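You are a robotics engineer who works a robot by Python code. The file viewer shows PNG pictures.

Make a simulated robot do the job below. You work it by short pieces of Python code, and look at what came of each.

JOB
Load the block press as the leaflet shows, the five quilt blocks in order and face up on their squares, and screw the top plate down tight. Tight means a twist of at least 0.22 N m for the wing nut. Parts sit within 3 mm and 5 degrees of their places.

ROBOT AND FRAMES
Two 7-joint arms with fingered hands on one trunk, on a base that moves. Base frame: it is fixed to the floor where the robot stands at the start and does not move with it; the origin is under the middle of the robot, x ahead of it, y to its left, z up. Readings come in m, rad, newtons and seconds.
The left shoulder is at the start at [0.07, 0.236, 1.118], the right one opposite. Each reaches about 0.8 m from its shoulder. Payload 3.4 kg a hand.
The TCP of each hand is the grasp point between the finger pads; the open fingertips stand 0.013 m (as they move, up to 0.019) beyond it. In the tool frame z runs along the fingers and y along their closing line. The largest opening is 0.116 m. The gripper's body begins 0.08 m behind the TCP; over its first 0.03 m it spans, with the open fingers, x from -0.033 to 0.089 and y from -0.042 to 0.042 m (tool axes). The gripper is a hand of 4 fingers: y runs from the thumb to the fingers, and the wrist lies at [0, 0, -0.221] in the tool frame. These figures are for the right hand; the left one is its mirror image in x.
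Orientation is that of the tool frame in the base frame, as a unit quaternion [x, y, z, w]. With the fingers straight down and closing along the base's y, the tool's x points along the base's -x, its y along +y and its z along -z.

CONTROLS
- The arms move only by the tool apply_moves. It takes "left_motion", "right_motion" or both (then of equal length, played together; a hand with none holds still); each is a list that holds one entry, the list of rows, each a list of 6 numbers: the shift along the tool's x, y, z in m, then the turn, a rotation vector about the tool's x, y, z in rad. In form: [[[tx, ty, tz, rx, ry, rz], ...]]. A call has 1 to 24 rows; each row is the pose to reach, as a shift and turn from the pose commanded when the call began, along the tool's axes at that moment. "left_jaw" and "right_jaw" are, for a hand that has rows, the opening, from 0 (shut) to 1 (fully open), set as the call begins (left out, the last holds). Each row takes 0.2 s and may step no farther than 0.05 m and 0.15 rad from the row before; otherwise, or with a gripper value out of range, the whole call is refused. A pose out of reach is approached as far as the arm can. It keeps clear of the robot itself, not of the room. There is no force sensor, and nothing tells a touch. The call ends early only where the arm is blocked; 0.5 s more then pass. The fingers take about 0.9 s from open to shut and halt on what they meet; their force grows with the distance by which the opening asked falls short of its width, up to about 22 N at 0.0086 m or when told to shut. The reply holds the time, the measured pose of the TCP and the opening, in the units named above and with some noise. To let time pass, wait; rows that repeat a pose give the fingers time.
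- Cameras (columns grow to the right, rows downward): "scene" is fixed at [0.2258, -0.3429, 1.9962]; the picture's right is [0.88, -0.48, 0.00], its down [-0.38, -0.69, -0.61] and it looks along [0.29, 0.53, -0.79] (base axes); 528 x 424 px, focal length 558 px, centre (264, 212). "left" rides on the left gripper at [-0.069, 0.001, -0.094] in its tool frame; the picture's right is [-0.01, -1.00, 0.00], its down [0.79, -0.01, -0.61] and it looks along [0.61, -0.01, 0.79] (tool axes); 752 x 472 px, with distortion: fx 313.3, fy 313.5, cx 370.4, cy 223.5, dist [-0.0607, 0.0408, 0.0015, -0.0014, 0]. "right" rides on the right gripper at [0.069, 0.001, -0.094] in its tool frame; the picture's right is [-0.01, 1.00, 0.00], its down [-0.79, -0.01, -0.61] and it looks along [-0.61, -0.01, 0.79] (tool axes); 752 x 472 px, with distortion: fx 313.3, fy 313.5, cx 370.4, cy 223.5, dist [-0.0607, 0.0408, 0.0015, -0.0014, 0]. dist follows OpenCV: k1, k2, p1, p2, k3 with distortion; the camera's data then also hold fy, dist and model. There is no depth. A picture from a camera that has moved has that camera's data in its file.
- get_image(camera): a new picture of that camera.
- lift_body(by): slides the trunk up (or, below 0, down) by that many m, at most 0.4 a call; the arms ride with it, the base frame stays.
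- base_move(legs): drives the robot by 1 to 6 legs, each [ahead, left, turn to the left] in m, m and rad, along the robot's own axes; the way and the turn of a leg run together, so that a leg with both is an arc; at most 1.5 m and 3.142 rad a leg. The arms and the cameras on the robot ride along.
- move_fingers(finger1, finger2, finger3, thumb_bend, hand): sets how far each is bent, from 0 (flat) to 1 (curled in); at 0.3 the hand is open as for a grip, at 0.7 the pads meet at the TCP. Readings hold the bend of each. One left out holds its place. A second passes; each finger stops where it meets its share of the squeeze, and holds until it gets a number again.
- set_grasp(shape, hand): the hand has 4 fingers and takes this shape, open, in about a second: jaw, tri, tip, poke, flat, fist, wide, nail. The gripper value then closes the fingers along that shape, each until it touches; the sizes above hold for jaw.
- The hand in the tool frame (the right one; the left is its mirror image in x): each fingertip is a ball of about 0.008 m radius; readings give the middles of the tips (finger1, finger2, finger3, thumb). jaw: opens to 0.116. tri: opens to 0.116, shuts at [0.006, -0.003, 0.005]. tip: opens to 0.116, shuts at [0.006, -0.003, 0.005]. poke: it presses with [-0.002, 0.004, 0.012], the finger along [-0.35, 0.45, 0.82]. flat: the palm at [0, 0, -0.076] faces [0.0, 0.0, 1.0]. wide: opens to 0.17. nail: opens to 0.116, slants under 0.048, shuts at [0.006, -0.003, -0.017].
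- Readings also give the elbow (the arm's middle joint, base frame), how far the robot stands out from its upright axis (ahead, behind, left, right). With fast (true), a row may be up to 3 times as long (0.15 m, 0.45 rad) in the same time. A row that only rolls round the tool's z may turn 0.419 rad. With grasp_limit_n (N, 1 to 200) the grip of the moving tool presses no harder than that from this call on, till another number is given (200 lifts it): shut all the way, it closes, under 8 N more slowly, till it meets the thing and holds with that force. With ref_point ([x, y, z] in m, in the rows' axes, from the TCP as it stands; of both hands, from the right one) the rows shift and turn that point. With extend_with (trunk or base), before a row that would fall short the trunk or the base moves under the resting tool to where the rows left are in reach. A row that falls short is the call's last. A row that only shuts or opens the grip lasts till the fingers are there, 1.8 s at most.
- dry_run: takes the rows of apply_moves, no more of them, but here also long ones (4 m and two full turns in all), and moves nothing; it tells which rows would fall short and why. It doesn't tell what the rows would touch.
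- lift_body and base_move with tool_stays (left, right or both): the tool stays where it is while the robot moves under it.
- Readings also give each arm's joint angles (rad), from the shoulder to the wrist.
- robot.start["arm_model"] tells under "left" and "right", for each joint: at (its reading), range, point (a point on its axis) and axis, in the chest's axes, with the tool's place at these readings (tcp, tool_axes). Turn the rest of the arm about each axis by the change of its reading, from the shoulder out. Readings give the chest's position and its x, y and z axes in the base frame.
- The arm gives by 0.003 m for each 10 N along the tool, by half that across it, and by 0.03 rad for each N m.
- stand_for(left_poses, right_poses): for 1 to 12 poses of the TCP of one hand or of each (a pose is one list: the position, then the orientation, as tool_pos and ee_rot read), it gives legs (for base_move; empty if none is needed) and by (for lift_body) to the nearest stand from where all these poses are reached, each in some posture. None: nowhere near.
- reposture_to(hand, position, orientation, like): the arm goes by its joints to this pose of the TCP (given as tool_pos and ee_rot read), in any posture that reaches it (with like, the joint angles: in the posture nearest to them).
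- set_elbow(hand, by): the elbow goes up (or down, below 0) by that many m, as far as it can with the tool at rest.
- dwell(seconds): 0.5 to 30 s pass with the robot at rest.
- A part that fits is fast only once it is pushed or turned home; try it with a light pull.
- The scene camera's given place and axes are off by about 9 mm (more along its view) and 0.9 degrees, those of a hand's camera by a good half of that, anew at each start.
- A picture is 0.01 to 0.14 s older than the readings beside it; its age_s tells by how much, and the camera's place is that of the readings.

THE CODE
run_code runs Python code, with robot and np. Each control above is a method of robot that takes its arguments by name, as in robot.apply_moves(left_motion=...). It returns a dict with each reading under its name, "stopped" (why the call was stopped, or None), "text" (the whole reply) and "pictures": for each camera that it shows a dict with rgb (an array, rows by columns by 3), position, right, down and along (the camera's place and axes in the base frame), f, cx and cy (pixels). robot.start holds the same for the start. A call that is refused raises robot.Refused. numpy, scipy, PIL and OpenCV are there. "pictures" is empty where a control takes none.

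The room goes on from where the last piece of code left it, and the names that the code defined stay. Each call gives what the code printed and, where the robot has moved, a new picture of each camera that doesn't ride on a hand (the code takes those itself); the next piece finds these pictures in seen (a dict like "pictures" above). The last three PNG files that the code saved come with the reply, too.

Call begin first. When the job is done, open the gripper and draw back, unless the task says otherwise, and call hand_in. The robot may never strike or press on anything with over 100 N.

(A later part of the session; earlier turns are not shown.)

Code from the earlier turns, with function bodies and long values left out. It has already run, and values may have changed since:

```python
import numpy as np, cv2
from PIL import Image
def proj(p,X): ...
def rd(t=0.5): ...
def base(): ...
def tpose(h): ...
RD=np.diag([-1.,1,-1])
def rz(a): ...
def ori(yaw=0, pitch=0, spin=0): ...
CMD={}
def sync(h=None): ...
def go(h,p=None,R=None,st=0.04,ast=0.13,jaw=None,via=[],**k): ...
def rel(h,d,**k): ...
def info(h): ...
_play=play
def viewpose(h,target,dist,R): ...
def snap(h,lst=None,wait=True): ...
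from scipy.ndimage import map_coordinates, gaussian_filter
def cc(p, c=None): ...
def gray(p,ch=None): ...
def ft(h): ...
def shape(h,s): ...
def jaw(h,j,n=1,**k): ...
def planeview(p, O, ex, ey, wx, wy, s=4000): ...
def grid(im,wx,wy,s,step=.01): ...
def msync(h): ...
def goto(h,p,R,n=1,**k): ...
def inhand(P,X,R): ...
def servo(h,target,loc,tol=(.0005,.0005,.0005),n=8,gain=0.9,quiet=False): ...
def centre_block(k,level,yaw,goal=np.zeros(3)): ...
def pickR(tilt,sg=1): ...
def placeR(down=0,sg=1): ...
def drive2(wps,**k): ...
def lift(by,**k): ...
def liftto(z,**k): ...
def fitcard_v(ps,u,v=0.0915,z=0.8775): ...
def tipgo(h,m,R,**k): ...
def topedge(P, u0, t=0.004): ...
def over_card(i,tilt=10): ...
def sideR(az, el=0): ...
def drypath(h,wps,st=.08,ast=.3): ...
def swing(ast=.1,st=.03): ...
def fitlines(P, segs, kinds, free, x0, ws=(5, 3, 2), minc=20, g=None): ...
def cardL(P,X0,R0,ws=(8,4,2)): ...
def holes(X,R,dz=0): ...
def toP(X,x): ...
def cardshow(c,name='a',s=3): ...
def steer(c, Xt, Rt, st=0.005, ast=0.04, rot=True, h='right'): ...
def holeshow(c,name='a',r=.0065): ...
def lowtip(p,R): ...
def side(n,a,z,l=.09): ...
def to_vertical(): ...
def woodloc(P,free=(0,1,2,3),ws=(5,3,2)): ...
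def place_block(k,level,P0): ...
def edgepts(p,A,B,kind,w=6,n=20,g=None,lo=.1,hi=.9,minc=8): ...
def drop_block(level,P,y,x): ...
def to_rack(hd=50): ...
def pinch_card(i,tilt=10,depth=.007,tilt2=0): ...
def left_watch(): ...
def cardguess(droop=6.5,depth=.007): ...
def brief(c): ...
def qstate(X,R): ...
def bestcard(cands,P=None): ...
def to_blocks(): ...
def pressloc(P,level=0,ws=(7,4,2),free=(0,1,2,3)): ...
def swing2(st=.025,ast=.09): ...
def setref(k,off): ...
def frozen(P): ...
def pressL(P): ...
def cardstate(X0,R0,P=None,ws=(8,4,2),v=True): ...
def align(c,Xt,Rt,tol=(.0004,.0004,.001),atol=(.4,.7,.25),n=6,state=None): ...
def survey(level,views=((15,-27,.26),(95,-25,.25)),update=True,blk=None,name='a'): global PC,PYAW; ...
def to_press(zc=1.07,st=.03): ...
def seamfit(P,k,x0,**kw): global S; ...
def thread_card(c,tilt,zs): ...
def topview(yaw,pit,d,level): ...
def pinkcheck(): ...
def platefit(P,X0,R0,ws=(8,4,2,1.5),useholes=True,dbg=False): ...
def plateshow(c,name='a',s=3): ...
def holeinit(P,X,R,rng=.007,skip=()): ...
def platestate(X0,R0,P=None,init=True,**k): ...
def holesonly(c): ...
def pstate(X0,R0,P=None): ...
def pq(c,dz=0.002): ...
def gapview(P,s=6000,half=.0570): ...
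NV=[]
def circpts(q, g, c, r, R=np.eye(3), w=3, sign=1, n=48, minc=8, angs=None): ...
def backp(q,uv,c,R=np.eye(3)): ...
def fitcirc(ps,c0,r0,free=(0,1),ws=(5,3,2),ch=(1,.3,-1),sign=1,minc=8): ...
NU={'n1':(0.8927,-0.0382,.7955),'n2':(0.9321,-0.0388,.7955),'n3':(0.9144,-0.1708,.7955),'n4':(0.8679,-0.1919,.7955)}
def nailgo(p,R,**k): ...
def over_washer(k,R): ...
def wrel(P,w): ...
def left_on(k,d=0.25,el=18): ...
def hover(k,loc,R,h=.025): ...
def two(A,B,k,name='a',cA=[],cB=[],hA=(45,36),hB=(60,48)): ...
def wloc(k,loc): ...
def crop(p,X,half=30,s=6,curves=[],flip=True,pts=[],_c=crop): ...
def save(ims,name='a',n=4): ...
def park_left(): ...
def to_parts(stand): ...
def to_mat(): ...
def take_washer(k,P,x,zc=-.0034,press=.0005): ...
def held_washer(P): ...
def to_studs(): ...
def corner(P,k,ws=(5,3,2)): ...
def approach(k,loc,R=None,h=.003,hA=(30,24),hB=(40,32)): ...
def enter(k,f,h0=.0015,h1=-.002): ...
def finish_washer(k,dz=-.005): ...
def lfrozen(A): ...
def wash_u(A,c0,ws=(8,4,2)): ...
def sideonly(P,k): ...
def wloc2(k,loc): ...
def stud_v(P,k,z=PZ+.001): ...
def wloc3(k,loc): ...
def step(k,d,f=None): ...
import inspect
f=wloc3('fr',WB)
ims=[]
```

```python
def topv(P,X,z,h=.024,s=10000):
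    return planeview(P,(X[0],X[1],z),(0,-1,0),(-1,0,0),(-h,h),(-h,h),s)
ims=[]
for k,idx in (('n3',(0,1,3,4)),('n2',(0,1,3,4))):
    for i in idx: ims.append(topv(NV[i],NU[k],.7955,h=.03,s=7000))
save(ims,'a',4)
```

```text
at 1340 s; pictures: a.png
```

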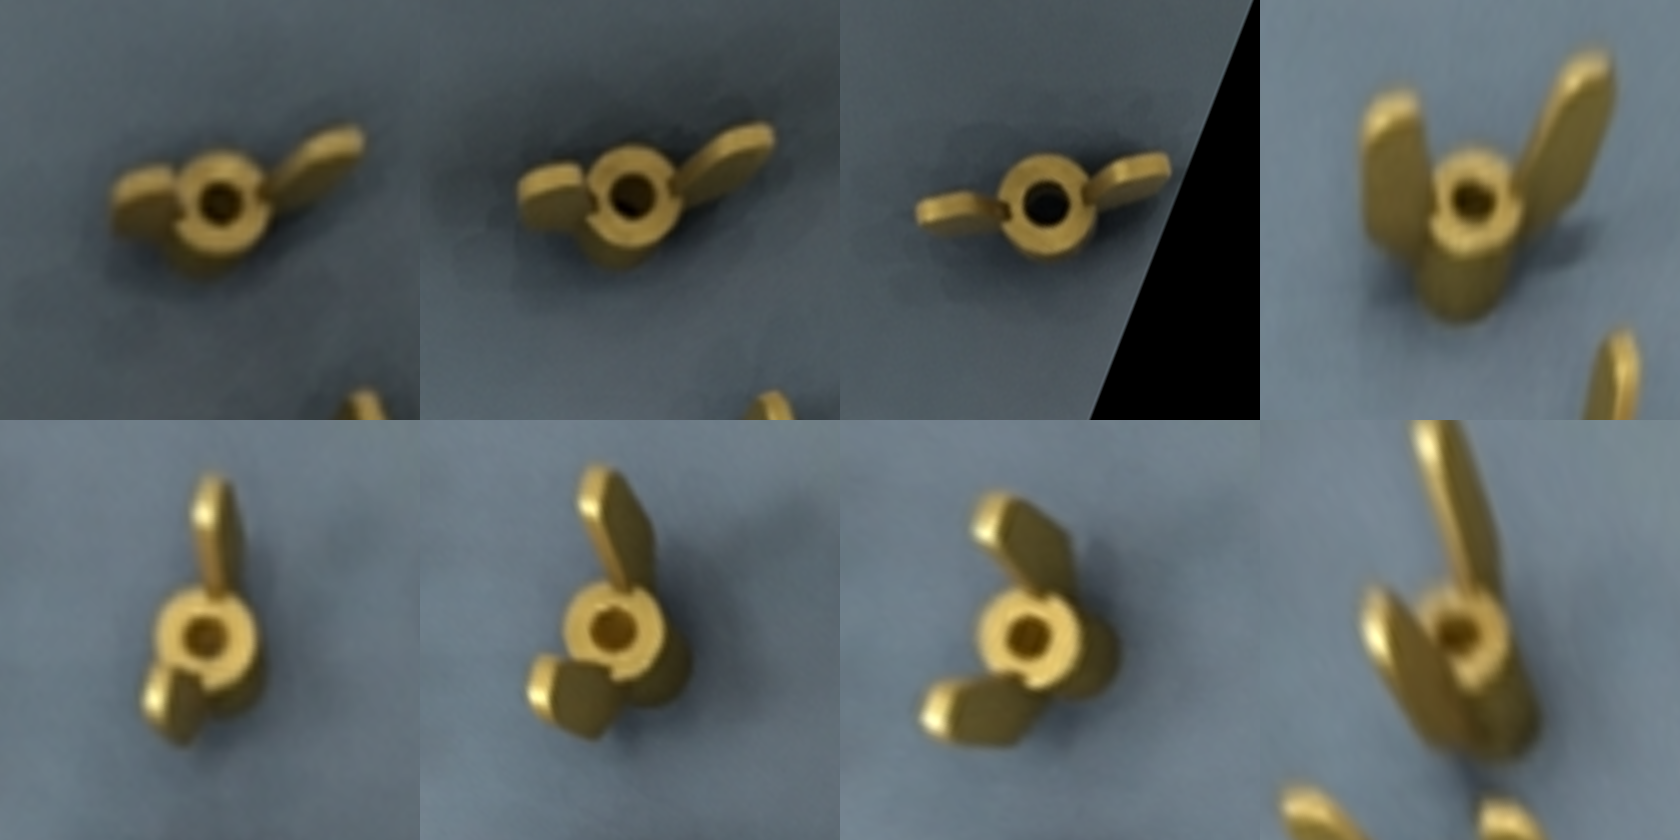

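```python
NF={}
for k in NU:
    X=np.array(NU[k]);ps=[]
    for P in NV:
        uv=proj(cc(P),X)[0]
        if 30<uv[0]<720 and 30<uv[1]<440: ps.append(P)
    x,e,n=fitcirc(ps,X,.003,free=(0,1,2,3),ws=(4,2,2),ch=(1,1,0),sign=-1)
    y,e2,n2=fitcirc(ps,x[:3],.007,free=(0,1,2,3),ws=(3,2,2),ch=(1,1,0),sign=1)
    print(k,x.round(4),e,n,y.round(4),e2,n2);NF[k]=x[:3]
ims=[]
for k,i,a in (('n3',4,98),('n2',3,-7),('n1',4,86),('n3',1,98)):
    ex=rz(a)@[1,0,0];wx=(-.025,.025);wy=(-.016,.014);s=16000
    ims.append(grid(planeview(NV[i],NF[k],ex,(0,0,-1),wx,wy,s),wx,wy,s,.005))
save(ims,'a',2)
```

```text
n1 [ 0.8914 -0.0374  0.796   0.003 ] 0.36 [48, 34, 37, 48] [ 0.8926 -0.0362  0.7949  0.0071] 0.31 [40, 39, 43, 41]
n2 [ 0.9311 -0.037   0.7958  0.0027] 0.45 [48, 47, 27, 48, 48] [ 0.9311 -0.0361  0.7957  0.007 ] 0.22 [23, 41, 43, 42, 33]
n3 [ 0.9164 -0.1714  0.7949  0.0031] 0.25 [48, 48, 21, 48] [ 0.9167 -0.1712  0.7947  0.0072] 0.19 [39, 41, 24, 40]
n4 [ 0.8689 -0.1927  0.795   0.0032] 0.17 [48, 48, 48] [ 0.869  -0.1929  0.7946  0.0071] 0.17 [45, 41, 36]
at 1340 s; pictures: a.png
```

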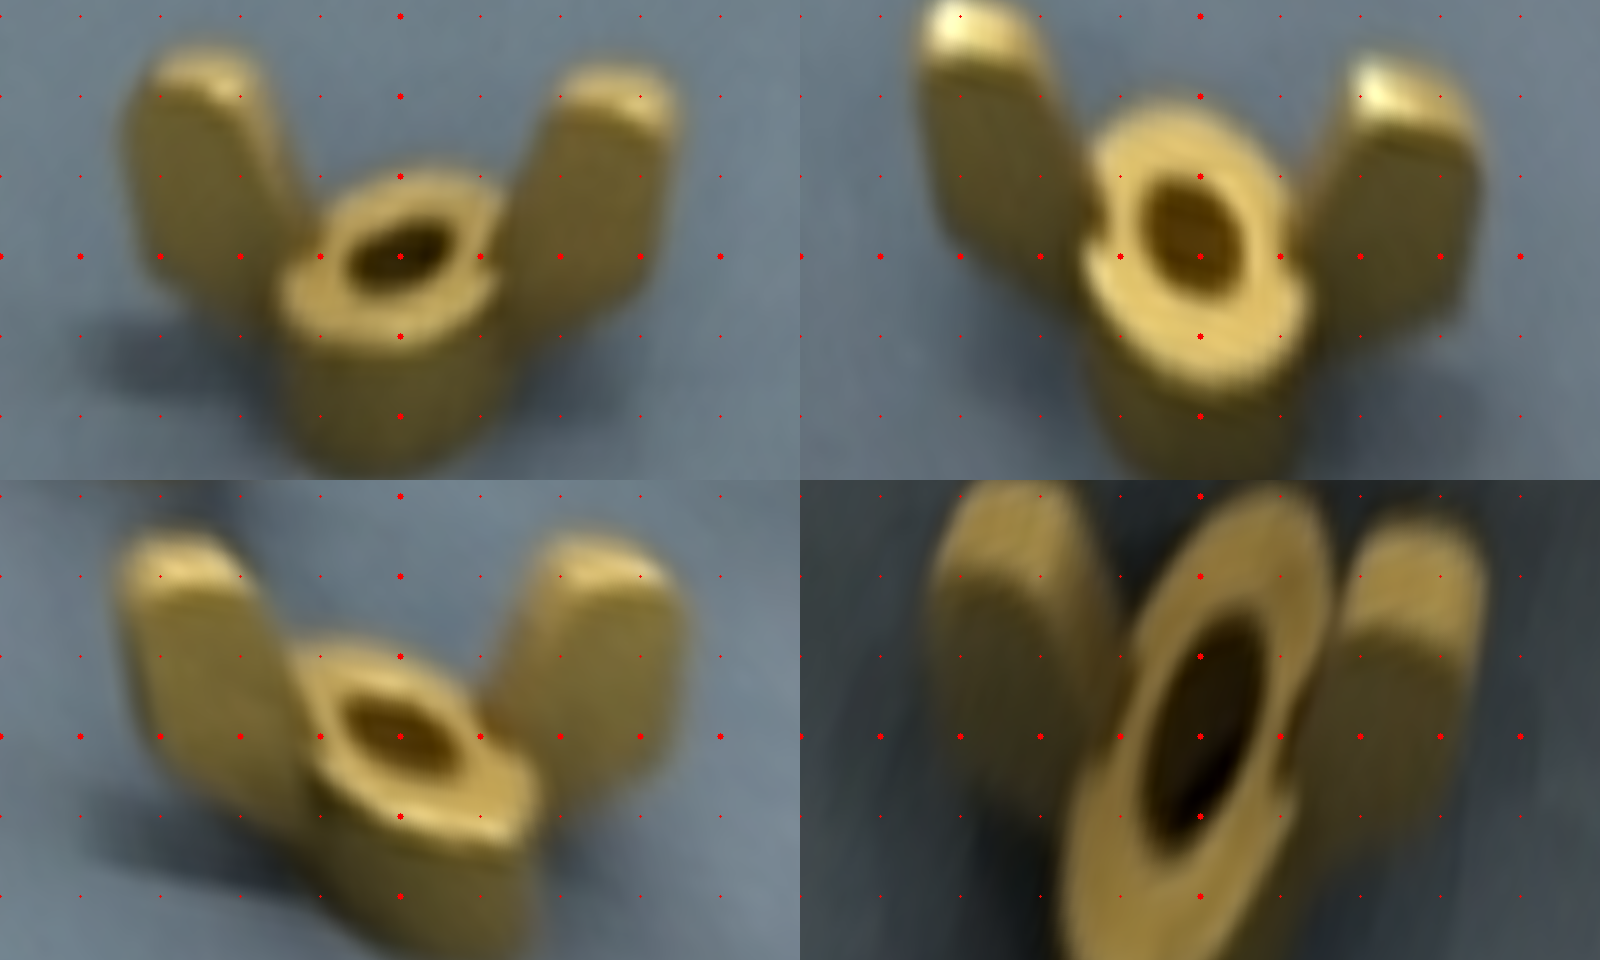

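```python
p=CMD['right'][0];b=base();go('right',np.r_[b[:2],0.99]+rz(b[2])@[.40,-.26,0],ori(b[2]),via=[((p[0],p[1],0.95),None)])
tg=np.array([0.885,0.50,0.84]);p,R=viewpose('left',tg,0.24,ori(0,25,180));print(p)
go('left',p,R,via=[(CMD['left'][0]+[0,0,.06],None)]);A=snap('left');info('left')
Image.fromarray(cv2.resize(A['rgb'][::-1,::-1] if A['down'][2]>0 else A['rgb'],None,fx=2.4,fy=2.4,interpolation=cv2.INTER_CUBIC)).save('a.png')
```

```text
[0.7741 0.5009 0.8943]
left pos [0.7751 0.4978 0.8931] err [ 1.0167 -3.0807 -1.1748] roterr [ 0.04 -0.12 -0.04] gap 0.1693 q [1.398, -0.047, -1.442, 1.152, 0.948, -1.459, -0.377] elb [0.536 0.768 1.085] chest 1.128
at 1347 s; pictures: scene, a.png
```

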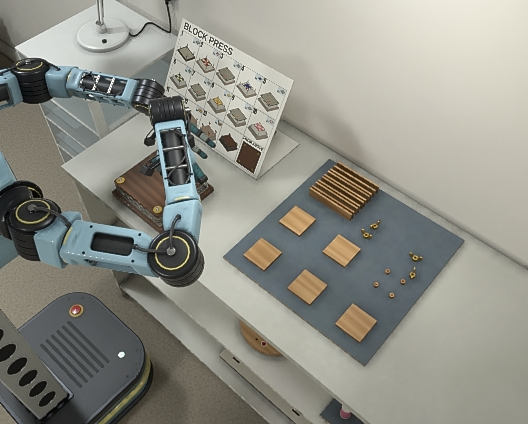

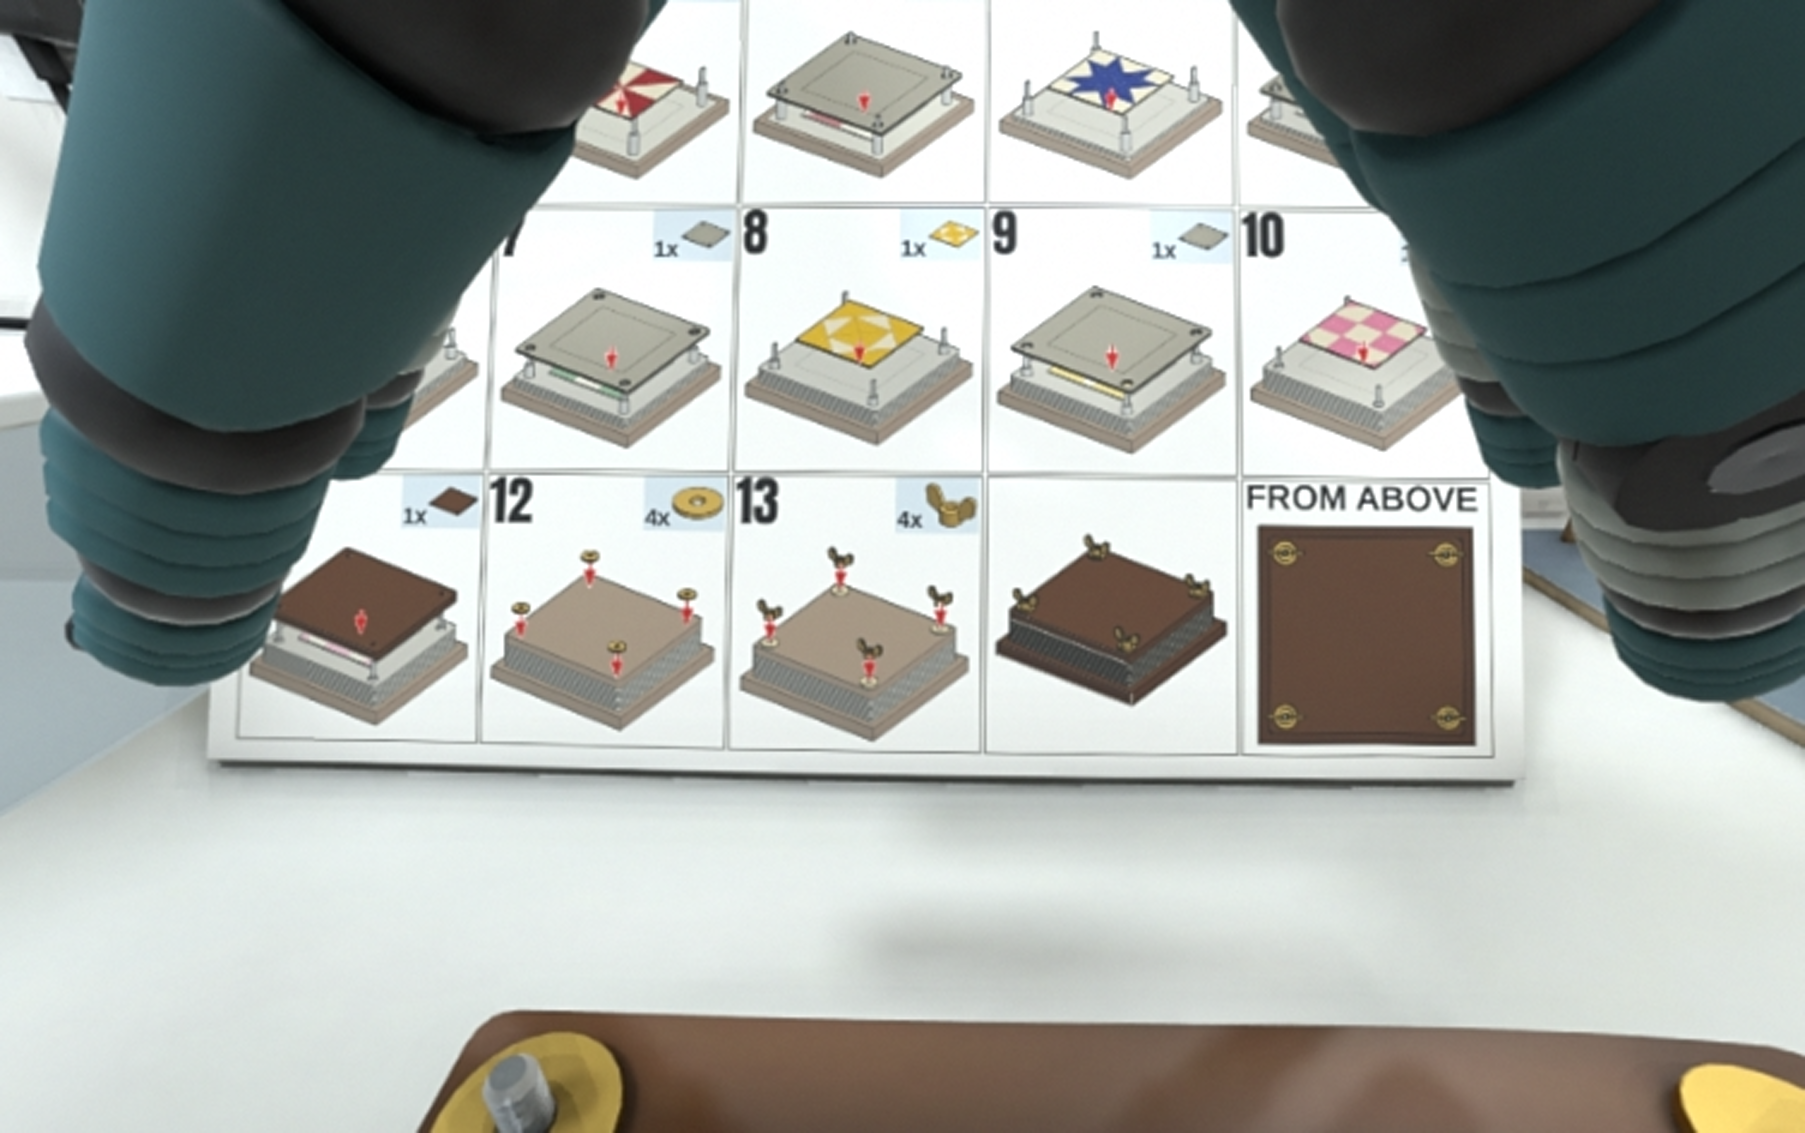

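```python
go('left',(0.62,0.62,0.98),ori(-50,10,180),via=[((0.73,0.52,0.95),None)])
to_parts((0.20,-0.10,60))
shape('right','jaw');jaw('right',.2,grasp_limit_n=200);ft('right')
```

```text
base [ 0.203 -0.079 59.985]
right pos [ 0.8797 -0.0999  0.9226] err [-0.3144  0.1054  2.6   ] roterr [0.04 0.23 0.04] gap 0.0259 q [1.161, 1.85, -1.232, 1.625, 1.681, -1.508, -0.735] elb [ 0.655 -0.309  1.164] chest 1.132
jaw gap 0.0234 bend [0.62, 0.62, 0.63, 0.62] [[18.3, 19.5, 5.5], [-19.0, 19.0, 4.9], [-19.0, -18.9, 3.6], [19.0, -18.8, 4.1]]
at 1367 s; pictures: scene
```

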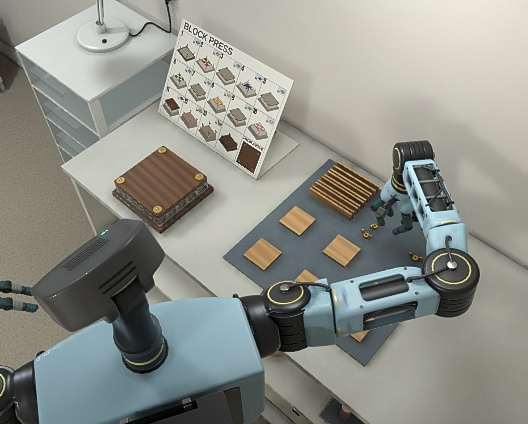

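```python
WO=np.array([(5.3,0),(10,9.8),(11.5,11.2),(14.5,11.3),(16.5,10),(17.2,8),(15.5,-1),(7,-5)])/1000
def nutcurves(c,Rn):
    t=np.linspace(0,2*np.pi,40);cs=[]
    for r,z in((.007,0),(.003,0),(.007,-.0085)): cs.append(c+np.c_[r*np.cos(t),r*np.sin(t),z+0*t]@Rn.T)
    for s in(1,-1):
        for y in(.0015,-.0015): cs.append(c+np.c_[s*WO[:,0],y+0*WO[:,0],WO[:,1]]@Rn.T)
    return cs
NYAW={'n1':86,'n2':-7,'n3':98,'n4':20}
for k in NF: NF[k][2]=.795
GZ=.0112   # hub top is this far beyond the TCP when gripped
def over_nut(k,h=.022):
    c=NF[k];R=ori(NYAW[k]);go('right',c+[0,0,.075],R,st=.03);goto('right',c+[0,0,GZ+h],R,st=.02);P=snap('right')
    x,e,n=fitcirc([P],c,.003,ws=(6,3,2),ch=(1,1,0),sign=-1);y,e2,n2=fitcirc([P],x[:3],.0071,ws=(3,2),ch=(1,1,0));print(x,e,n,y,e2,n2)
    info('right');return P,y[:3]
P,c=over_nut('n4')
save([crop(P,c+[0,0,.004],(60,70),6,nutcurves(c,rz(NYAW['n4']))),crop(P,c+[0,0,.004],(60,70),6)])
```

```text
[ 0.869  -0.1921  0.795   0.003 ] 0.31 [48] [ 0.8691 -0.1919  0.795   0.0071] 0.04 [43]
right pos [ 0.8692 -0.1946  0.8284] err [ 0.2499 -1.8602  0.2   ] roterr [-0.34 -0.11 -0.01] gap 0.0238 q [1.133, 2.012, -1.58, 1.644, 1.731, -1.157, -1.274] elb [ 0.625 -0.338  1.171] chest 1.13
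at 1371 s; pictures: scene, a.png
```

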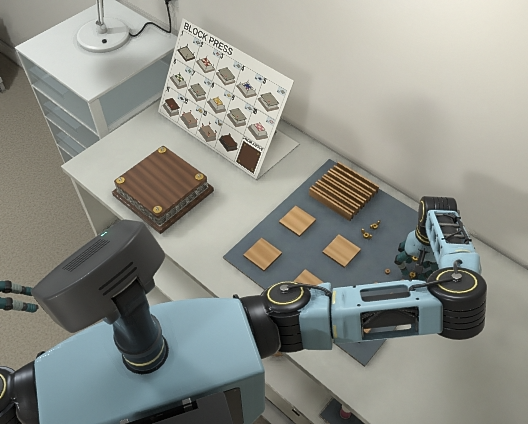

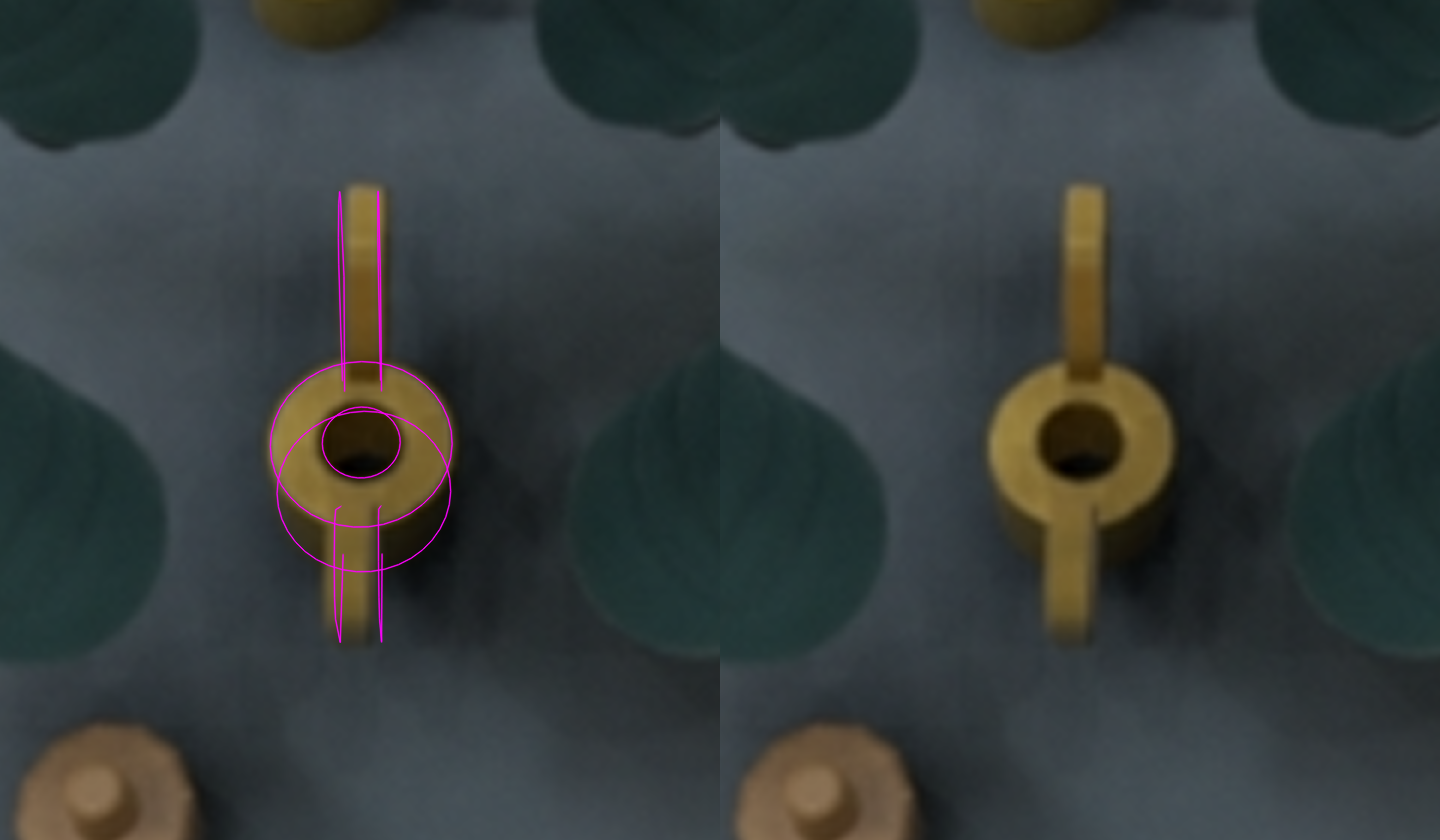

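```python
def wing_yaw(P,c,Rn):
    q=cc(P);g=gray(P,(1,.3,-1.2));out=[]
    for s in(1,-1):
        ys=np.arange(-.006,.006,.0001);pr=0
        for xx in(.012,.013,.014):
            uv=proj(q,c+np.c_[s*xx+0*ys,ys,.0112+0*ys]@Rn.T);pr=pr+map_coordinates(g,[uv[:,1],uv[:,0]],order=1)
        w=np.clip((pr-pr.min())/(pr.max()-pr.min())*3-.8,0,1);out.append((w@ys)/w.sum())
    return np.degrees((out[0]-out[1])/.026),np.mean(out)*1000
def nrel(P,c):
    y,e,n=fitcirc([P],c,.00705,ws=(6,3,2),ch=(1,1,0));z,e2,n2=fitcirc([P],y[:3],.00705,free=(0,1,2),ws=(2,),ch=(1,1,0));tp,tR=P['tool']
    a=tR.T@(y[:3]-tp);b=tR.T@(z[:3]-tp);wy=wing_yaw(P,y[:3],tR@RD)
    print('  hub in tool',(a*1000).round(2),'by size',(b*1000).round(2),e2,n2,'wing yaw',np.round(wy,2));return (a+b)/2,wy[0],y[:3]
def down_nut(k,P,c):
    a,yw,c=nrel(P,c);R=rz(yw)@P['tool'][1];R=ori(np.degrees(np.arctan2(-R[1,0],-R[0,0])))
    jaw('right',.12)
    go('right',CMD['right'][0]+P['tool'][1]@(a-[0,0,GZ+.004]),R,st=.008)
    for i in range(5):
        P=snap('right');a,yw,c=nrel(P,c);e=a-[0,0,GZ]
        if abs(e[0])<.0004 and abs(e[1])<.0007 and abs(e[2])<.0007: break
        if i<4: rel('right',.85*P['tool'][1]@e,check=False)
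    info('right');ft('right');return P,c
P,c=down_nut('n4',P,c)
save([crop(P,c+[0,0,.004],(80,80),5,nutcurves(c,P['tool'][1]@RD)),crop(P,c+[0,0,.004],(80,80),5)])
```

```text
hub in tool [-1.57  1.44 33.81] by size [-1.1   1.41 32.87] 0.04 [43] wing yaw [-2.26 -0.08]
  hub in tool [-1.05 -0.72 17.29] by size [ 0.25 -0.81 15.04] 0.05 [45] wing yaw [ 2.16 -0.46]
  hub in tool [-0.71 -1.04 15.57] by size [ 0.65 -1.14 13.29] 0.05 [45] wing yaw [ 2.15 -0.37]
  hub in tool [-0.64 -0.89 15.35] by size [ 0.44 -0.96 13.51] 0.07 [45] wing yaw [ 2.16 -0.3 ]
  hub in tool [-0.4  -0.33 14.66] by size [ 0.55 -0.41 13.09] 0.05 [45] wing yaw [ 1.51 -0.15]
!! off 0.013647312829730944 0.0139685069921459 
Traceback (most recent call last):
  File "code6", line 43, in rel
    def rel(h,d,**k): return go(h,CMD[h][0]+np.array(d),None,**k)
                             ~~^^^^^^^^^^^^^^^^^^^^^^^^^^^^^^^^^^
  File "code6", line 42, in go
    return play(h,ps,jaw,**k)
  File "code11", line 9, in play
    r=_play(h,ch,jaw,**k)
  File "code6", line 35, in play
    print('!! off',e,ea,r['text'].split('clock')[0]); sync(h); raise RuntimeError('move fell short')
                                                               ^^^^^^^^^^^^^^^^^^^^^^^^^^^^^^^^^^^^^
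RuntimeError: move fell short
at 1377 s; pictures: scene
```

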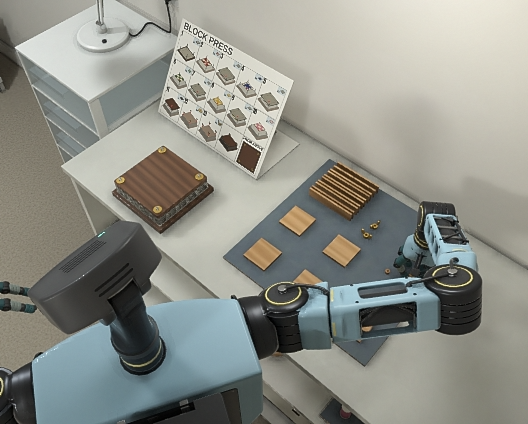

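```python
rd();P0=snap('right');ft('right');info('right')
msync('right');go('right',tpose('right')[0]+[0,0,.03],None,st=.01,check=False);P=snap('right');ft('right');info('right')
save([crop(P0,c,(150,130),3),crop(P,c,(150,130),3)])
```

```text
jaw gap 0.0134 bend [0.66, 0.65, 0.66, 0.65] [[18.9, 13.8, 4.2], [-18.9, 15.4, 5.2], [-19.2, -14.8, 3.6], [19.3, -14.4, 4.8]]
right pos [ 0.8691 -0.1912  0.8115] err [ 0.1451 -0.4785  0.2   ] roterr [ 0.12  0.11 -0.11] gap 0.0134 q [1.126, 1.969, -1.632, 1.592, 1.765, -1.098, -1.258] elb [ 0.633 -0.33   1.165] chest 1.13
jaw gap 0.0136 bend [0.65, 0.65, 0.66, 0.65] [[19.2, 16.5, 4.9], [-18.9, 15.4, 5.2], [-19.2, -14.8, 3.6], [19.3, -14.4, 4.8]]
right pos [ 0.8705 -0.1935  0.8305] err [  1.3919  -2.3157 -11.    ] roterr [-0.76 -0.53  0.23] gap 0.0136 q [1.121, 2.012, -1.567, 1.637, 1.742, -1.155, -1.239] elb [ 0.63 -0.34  1.17] chest 1.131
at 1380 s; pictures: scene, a.png
```

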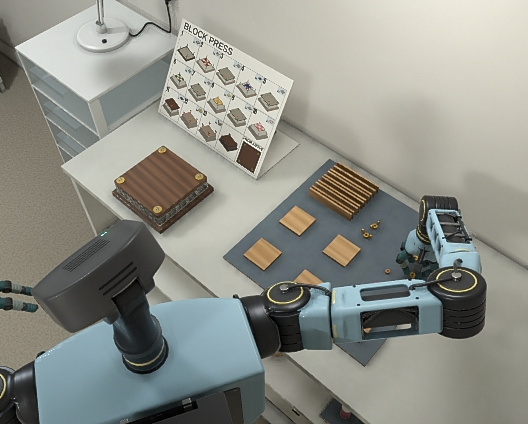

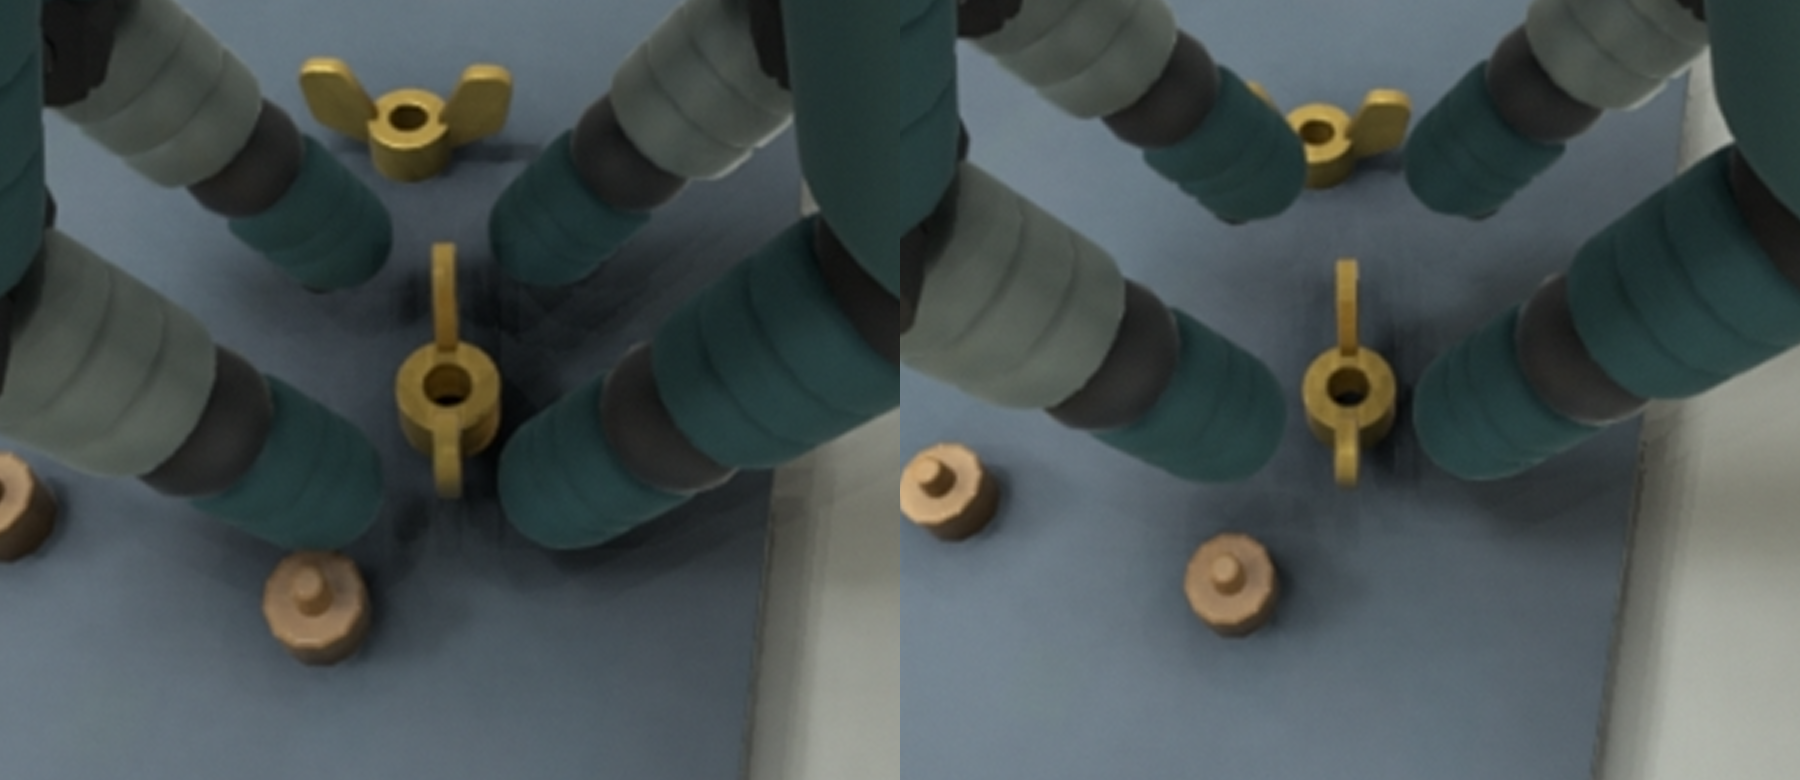

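```python
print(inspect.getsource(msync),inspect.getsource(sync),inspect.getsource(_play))
msync('right');P=snap('right');a,yw,c=nrel(P,NF['n4']);print(c)
for z in(.7975,.80):
    print(fitcirc([P],[.836,-.189,z],.0055,free=(0,1,3),ws=(8,4,2),ch=(1,0,-1)))
info('right')
```

```text
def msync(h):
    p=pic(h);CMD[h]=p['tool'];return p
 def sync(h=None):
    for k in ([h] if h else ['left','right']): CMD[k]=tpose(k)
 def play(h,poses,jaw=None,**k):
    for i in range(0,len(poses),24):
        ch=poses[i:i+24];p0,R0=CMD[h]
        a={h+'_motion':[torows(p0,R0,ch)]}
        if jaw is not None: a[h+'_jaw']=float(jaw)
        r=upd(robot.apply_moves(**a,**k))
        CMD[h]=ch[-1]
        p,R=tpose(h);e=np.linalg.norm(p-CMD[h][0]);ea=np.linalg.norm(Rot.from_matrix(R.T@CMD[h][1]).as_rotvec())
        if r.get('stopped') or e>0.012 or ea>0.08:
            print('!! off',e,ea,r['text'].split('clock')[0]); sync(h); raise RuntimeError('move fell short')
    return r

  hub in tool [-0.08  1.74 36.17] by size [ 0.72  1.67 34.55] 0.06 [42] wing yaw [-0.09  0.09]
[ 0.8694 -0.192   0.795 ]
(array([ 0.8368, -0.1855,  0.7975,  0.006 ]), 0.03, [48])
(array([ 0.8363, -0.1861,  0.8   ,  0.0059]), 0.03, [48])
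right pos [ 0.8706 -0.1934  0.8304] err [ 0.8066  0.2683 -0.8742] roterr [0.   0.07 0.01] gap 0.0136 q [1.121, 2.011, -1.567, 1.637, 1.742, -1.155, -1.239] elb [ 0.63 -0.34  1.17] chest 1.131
at 1381 s; pictures: scene
```

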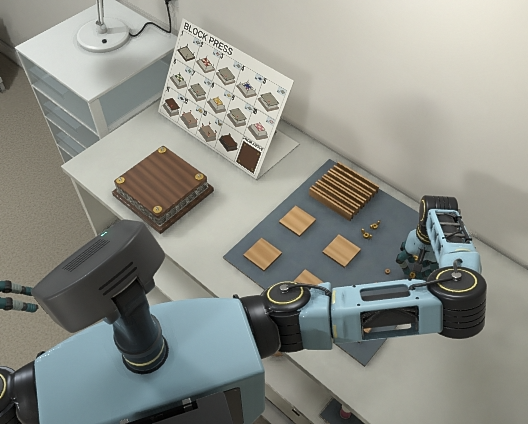

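```python
def nrel(P,c):
    y,e,n=fitcirc([P],c,.0071,ws=(6,3,2),ch=(1,1,0));z,e2,n2=fitcirc([P],y[:3],.00712,free=(0,1,2),ws=(2,),ch=(1,1,0));tp,tR=P['tool']
    a=tR.T@(y[:3]-tp);b=tR.T@(z[:3]-tp);wy=wing_yaw(P,y[:3],tR@RD)
    print('  hub in tool',(a*1000).round(2),'by size',(b*1000).round(2),e2,n2,'wing yaw',np.round(wy,2),'cmd-meas z',round((CMD['right'][0]-tp)[2]*1000,1));return (a+b)/2,wy[0],y[:3]
def down_nut(P,c,tx=0,j=.09,gz=GZ):
    a,yw,c=nrel(P,c);R=rz(yw)@CMD['right'][1];R=ori(np.degrees(np.arctan2(-R[1,0],-R[0,0])));tg=np.array([tx,0,gz])
    jaw('right',j,grasp_limit_n=200);d=P['tool'][1]@(a-tg)
    go('right',CMD['right'][0]+d+[0,0,.004],R,st=.008,via=[(CMD['right'][0]+[d[0],d[1],0],R)])
    for i in range(5):
        P=snap('right');a,yw,c=nrel(P,c);e=a-tg
        if (CMD['right'][0]-P['tool'][0])[2]<-.0035: print('BLOCKED');break
        if abs(e[0])<.0004 and abs(e[1])<.0007 and abs(e[2])<.0007: break
        if i<4: rel('right',.85*P['tool'][1]@e,check=False)
    ft('right');return P,c
P,c=down_nut(P,c,tx=.006)
save([crop(P,c+[0,0,.004],(100,100),4,nutcurves(c,P['tool'][1]@RD)),crop(P,c+[0,0,.004],(100,100),4)])
```

```text
hub in tool [-0.07  1.73 36.17] by size [ 0.09  1.71 35.88] 0.06 [42] wing yaw [-0.09  0.09] cmd-meas z 0.1
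  hub in tool [ 6.71  0.52 13.58] by size [ 6.15  0.54 14.61] 0.09 [40] wing yaw [ 1.82 -0.34] cmd-meas z 1.9
  hub in tool [ 6.05 -0.12 11.31] by size [ 6.18 -0.12 11.11] 0.07 [39] wing yaw [ 1.84 -0.26] cmd-meas z 1.7
jaw gap 0.0099 bend [0.67, 0.66, 0.66, 0.67] [[19.0, 13.0, 4.0], [-19.4, 13.3, 5.4], [-18.7, -13.5, 4.5], [19.0, -13.6, 5.0]]
at 1384 s; pictures: scene, a.png
```

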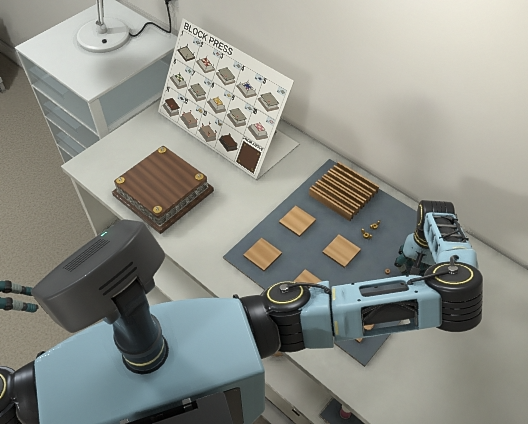

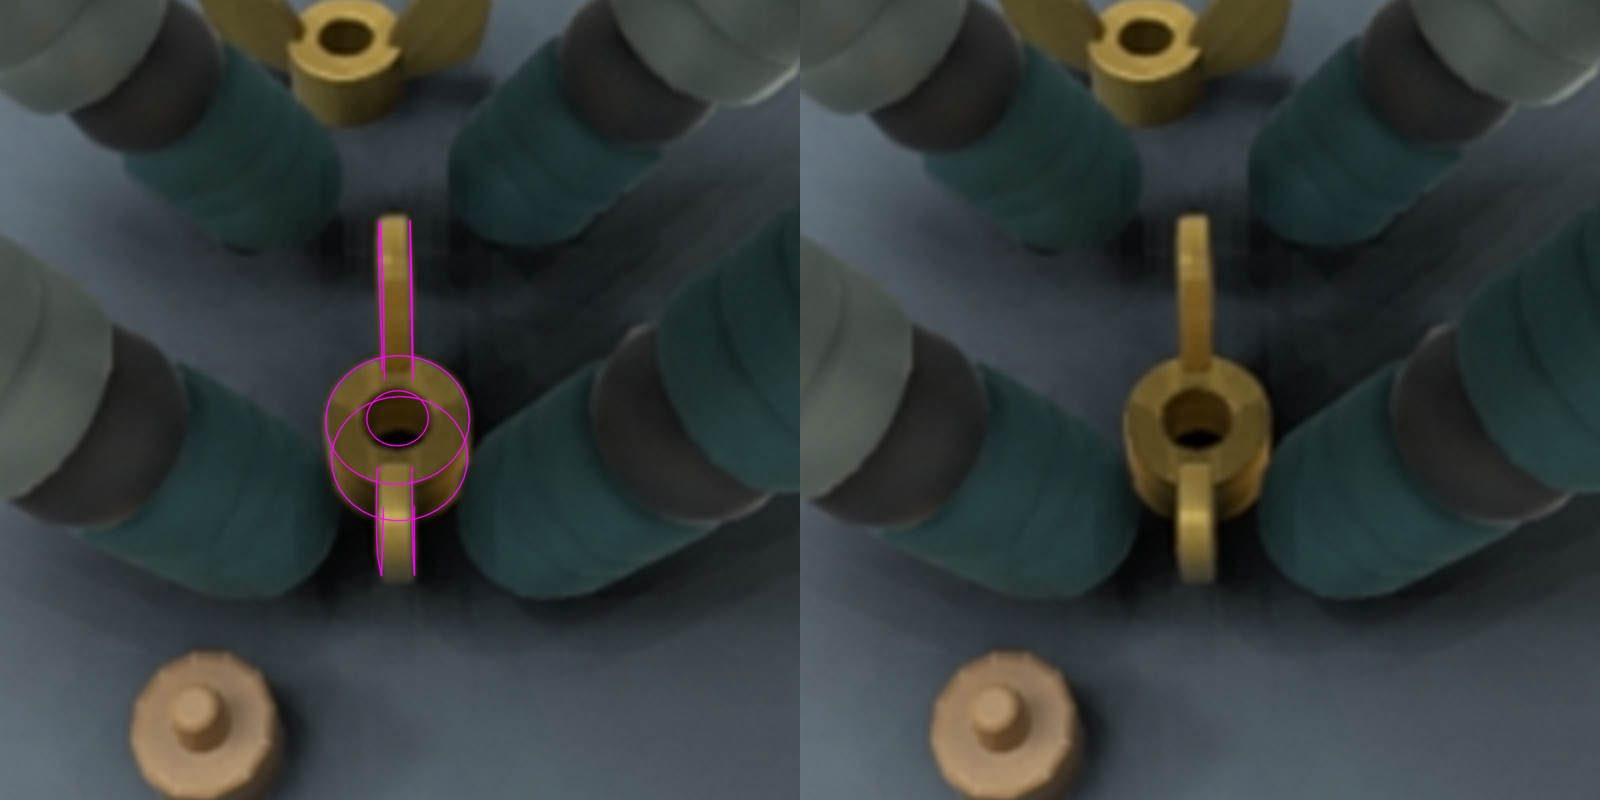

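```python
jaw('right',0,grasp_limit_n=8);P1=snap('right');ft('right');nrel(P1,c)
d=np.array([.006,-.009,0]);p0=CMD['right'][0]
go('right',p0+d,None,via=[(p0+[0,0,.003],None),(p0+d+[0,0,.003],None)],st=.005,check=False);P2=snap('right');nrel(P2,c+d)
jaw('right',.09);P=snap('right');a,yw,c=nrel(P,c+d);print(c)
save([crop(p,p['tool'][0]+p['tool'][1]@[.006,0,.008],(70,80),4) for p in (P1,P2,P)])
```

```text
jaw gap 0.0002 bend [0.7, 0.71, 0.71, 0.7] [[19.5, 9.3, 4.0], [-18.8, 5.0, 4.5], [-20.1, -5.5, 3.8], [19.1, -5.9, 3.8]]
  hub in tool [ 6.22  1.33 11.21] by size [7.33 1.25 9.44] 0.04 [19] wing yaw [-1.17  0.06] cmd-meas z 1.8
  hub in tool [ 4.98  1.44 13.29] by size [7.14 1.26 9.79] 0.05 [19] wing yaw [-1.16  0.04] cmd-meas z -0.3
  hub in tool [ 7.    1.05 13.39] by size [ 7.59  1.03 12.32] 0.09 [40] wing yaw [-2.47  0.36] cmd-meas z -0.4
[ 0.8741 -0.2007  0.795 ]
at 1389 s; pictures: scene, a.png
```

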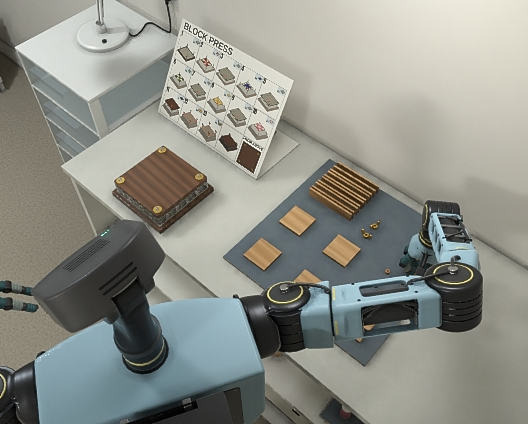

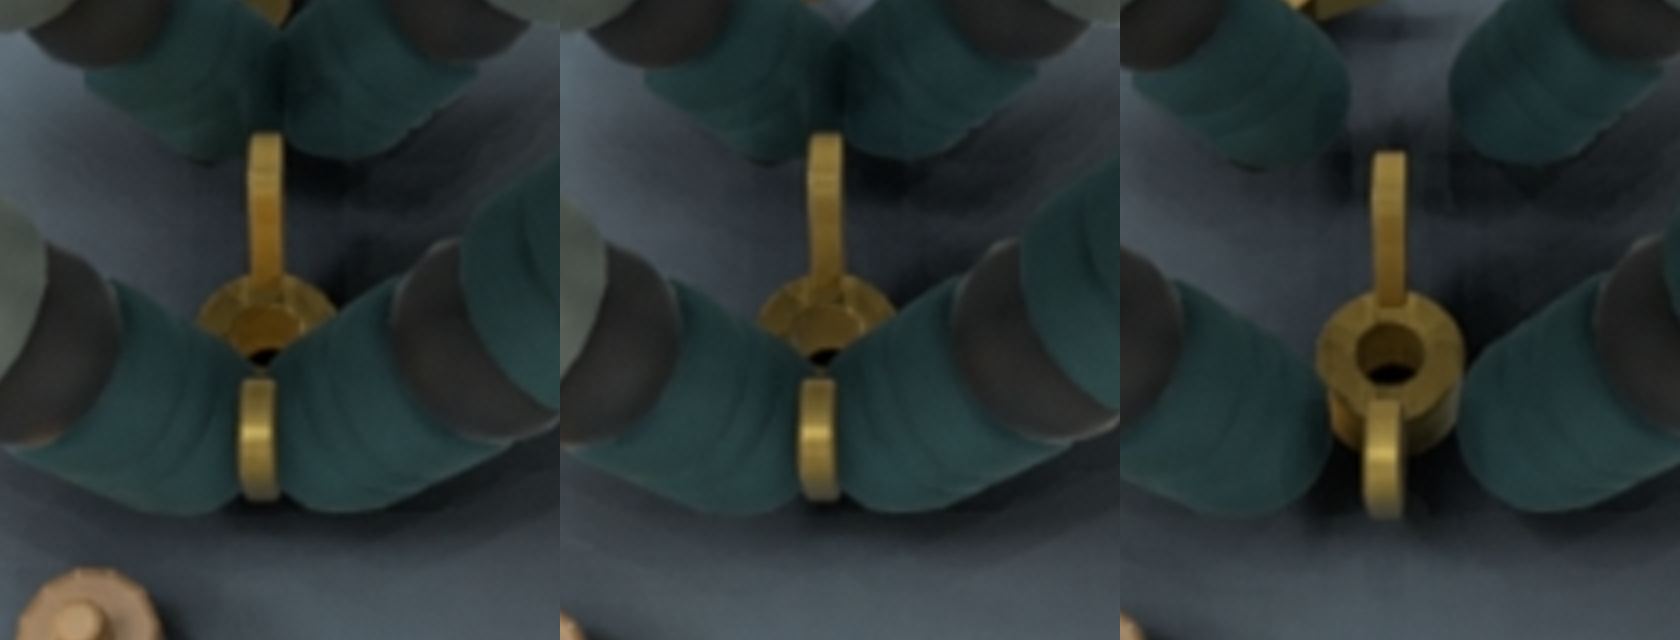

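```python
rel('right',(0,0,.004),check=False);P=snap('right');P,c=down_nut(P,c,tx=0)
jaw('right',0,grasp_limit_n=12);P1=snap('right');ft('right');nrel(P1,c)
rel('right',(0,0,.024),st=.008,check=False);P2=snap('right');ft('right');nrel(P2,c+[0,0,.024])
save([crop(p,p['tool'][0]+p['tool'][1]@[.0,0,.008],(70,90),4) for p in (P,P1,P2)])
```

```text
hub in tool [ 7.08  1.33 17.23] by size [ 7.29  1.34 16.87] 0.07 [40] wing yaw [-1.36  0.2 ] cmd-meas z -0.2
  hub in tool [ 0.21  0.62 14.88] by size [ 0.55  0.61 14.32] 0.06 [42] wing yaw [-1.41  0.28] cmd-meas z 0.3
  hub in tool [-0.35 -0.04 13.43] by size [ 0.04 -0.06 12.8 ] 0.06 [44] wing yaw [-0.92  0.27] cmd-meas z -1.2
  hub in tool [ 0.12 -0.8  11.16] by size [ 1.01 -0.87  9.71] 0.04 [44] wing yaw [-0.88  0.18] cmd-meas z -0.6
  hub in tool [-0.04 -0.07 11.21] by size [-0.18 -0.06 11.47] 0.06 [46] wing yaw [-0.65  0.15] cmd-meas z 0.0
jaw gap 0.0107 bend [0.66, 0.67, 0.67, 0.66] [[19.5, 14.2, 5.3], [-19.4, 13.4, 5.0], [-19.0, -13.5, 5.8], [19.2, -12.9, 4.2]]
jaw gap 0.0 bend [0.71, 0.72, 0.72, 0.72] [[18.7, 7.3, 4.0], [-19.5, 3.3, 3.3], [-19.6, -4.0, 3.2], [19.3, -6.3, 4.2]]
  hub in tool [ 0.9  -0.25 11.16] by size [ 2.07 -0.36  9.29] 0.08 [45] wing yaw [-0.62  0.24] cmd-meas z 0.1
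jaw gap 0.0 bend [0.71, 0.72, 0.72, 0.72] [[18.7, 7.3, 4.0], [-19.5, 3.3, 3.3], [-19.6, -4.0, 3.2], [19.3, -6.3, 4.2]]
  hub in tool [ 1.78 -0.32  9.85] by size [ 3.21 -0.41  7.68] 0.1 [42] wing yaw [-0.76  0.23] cmd-meas z 1.4
at 1398 s; pictures: scene, a.png
```

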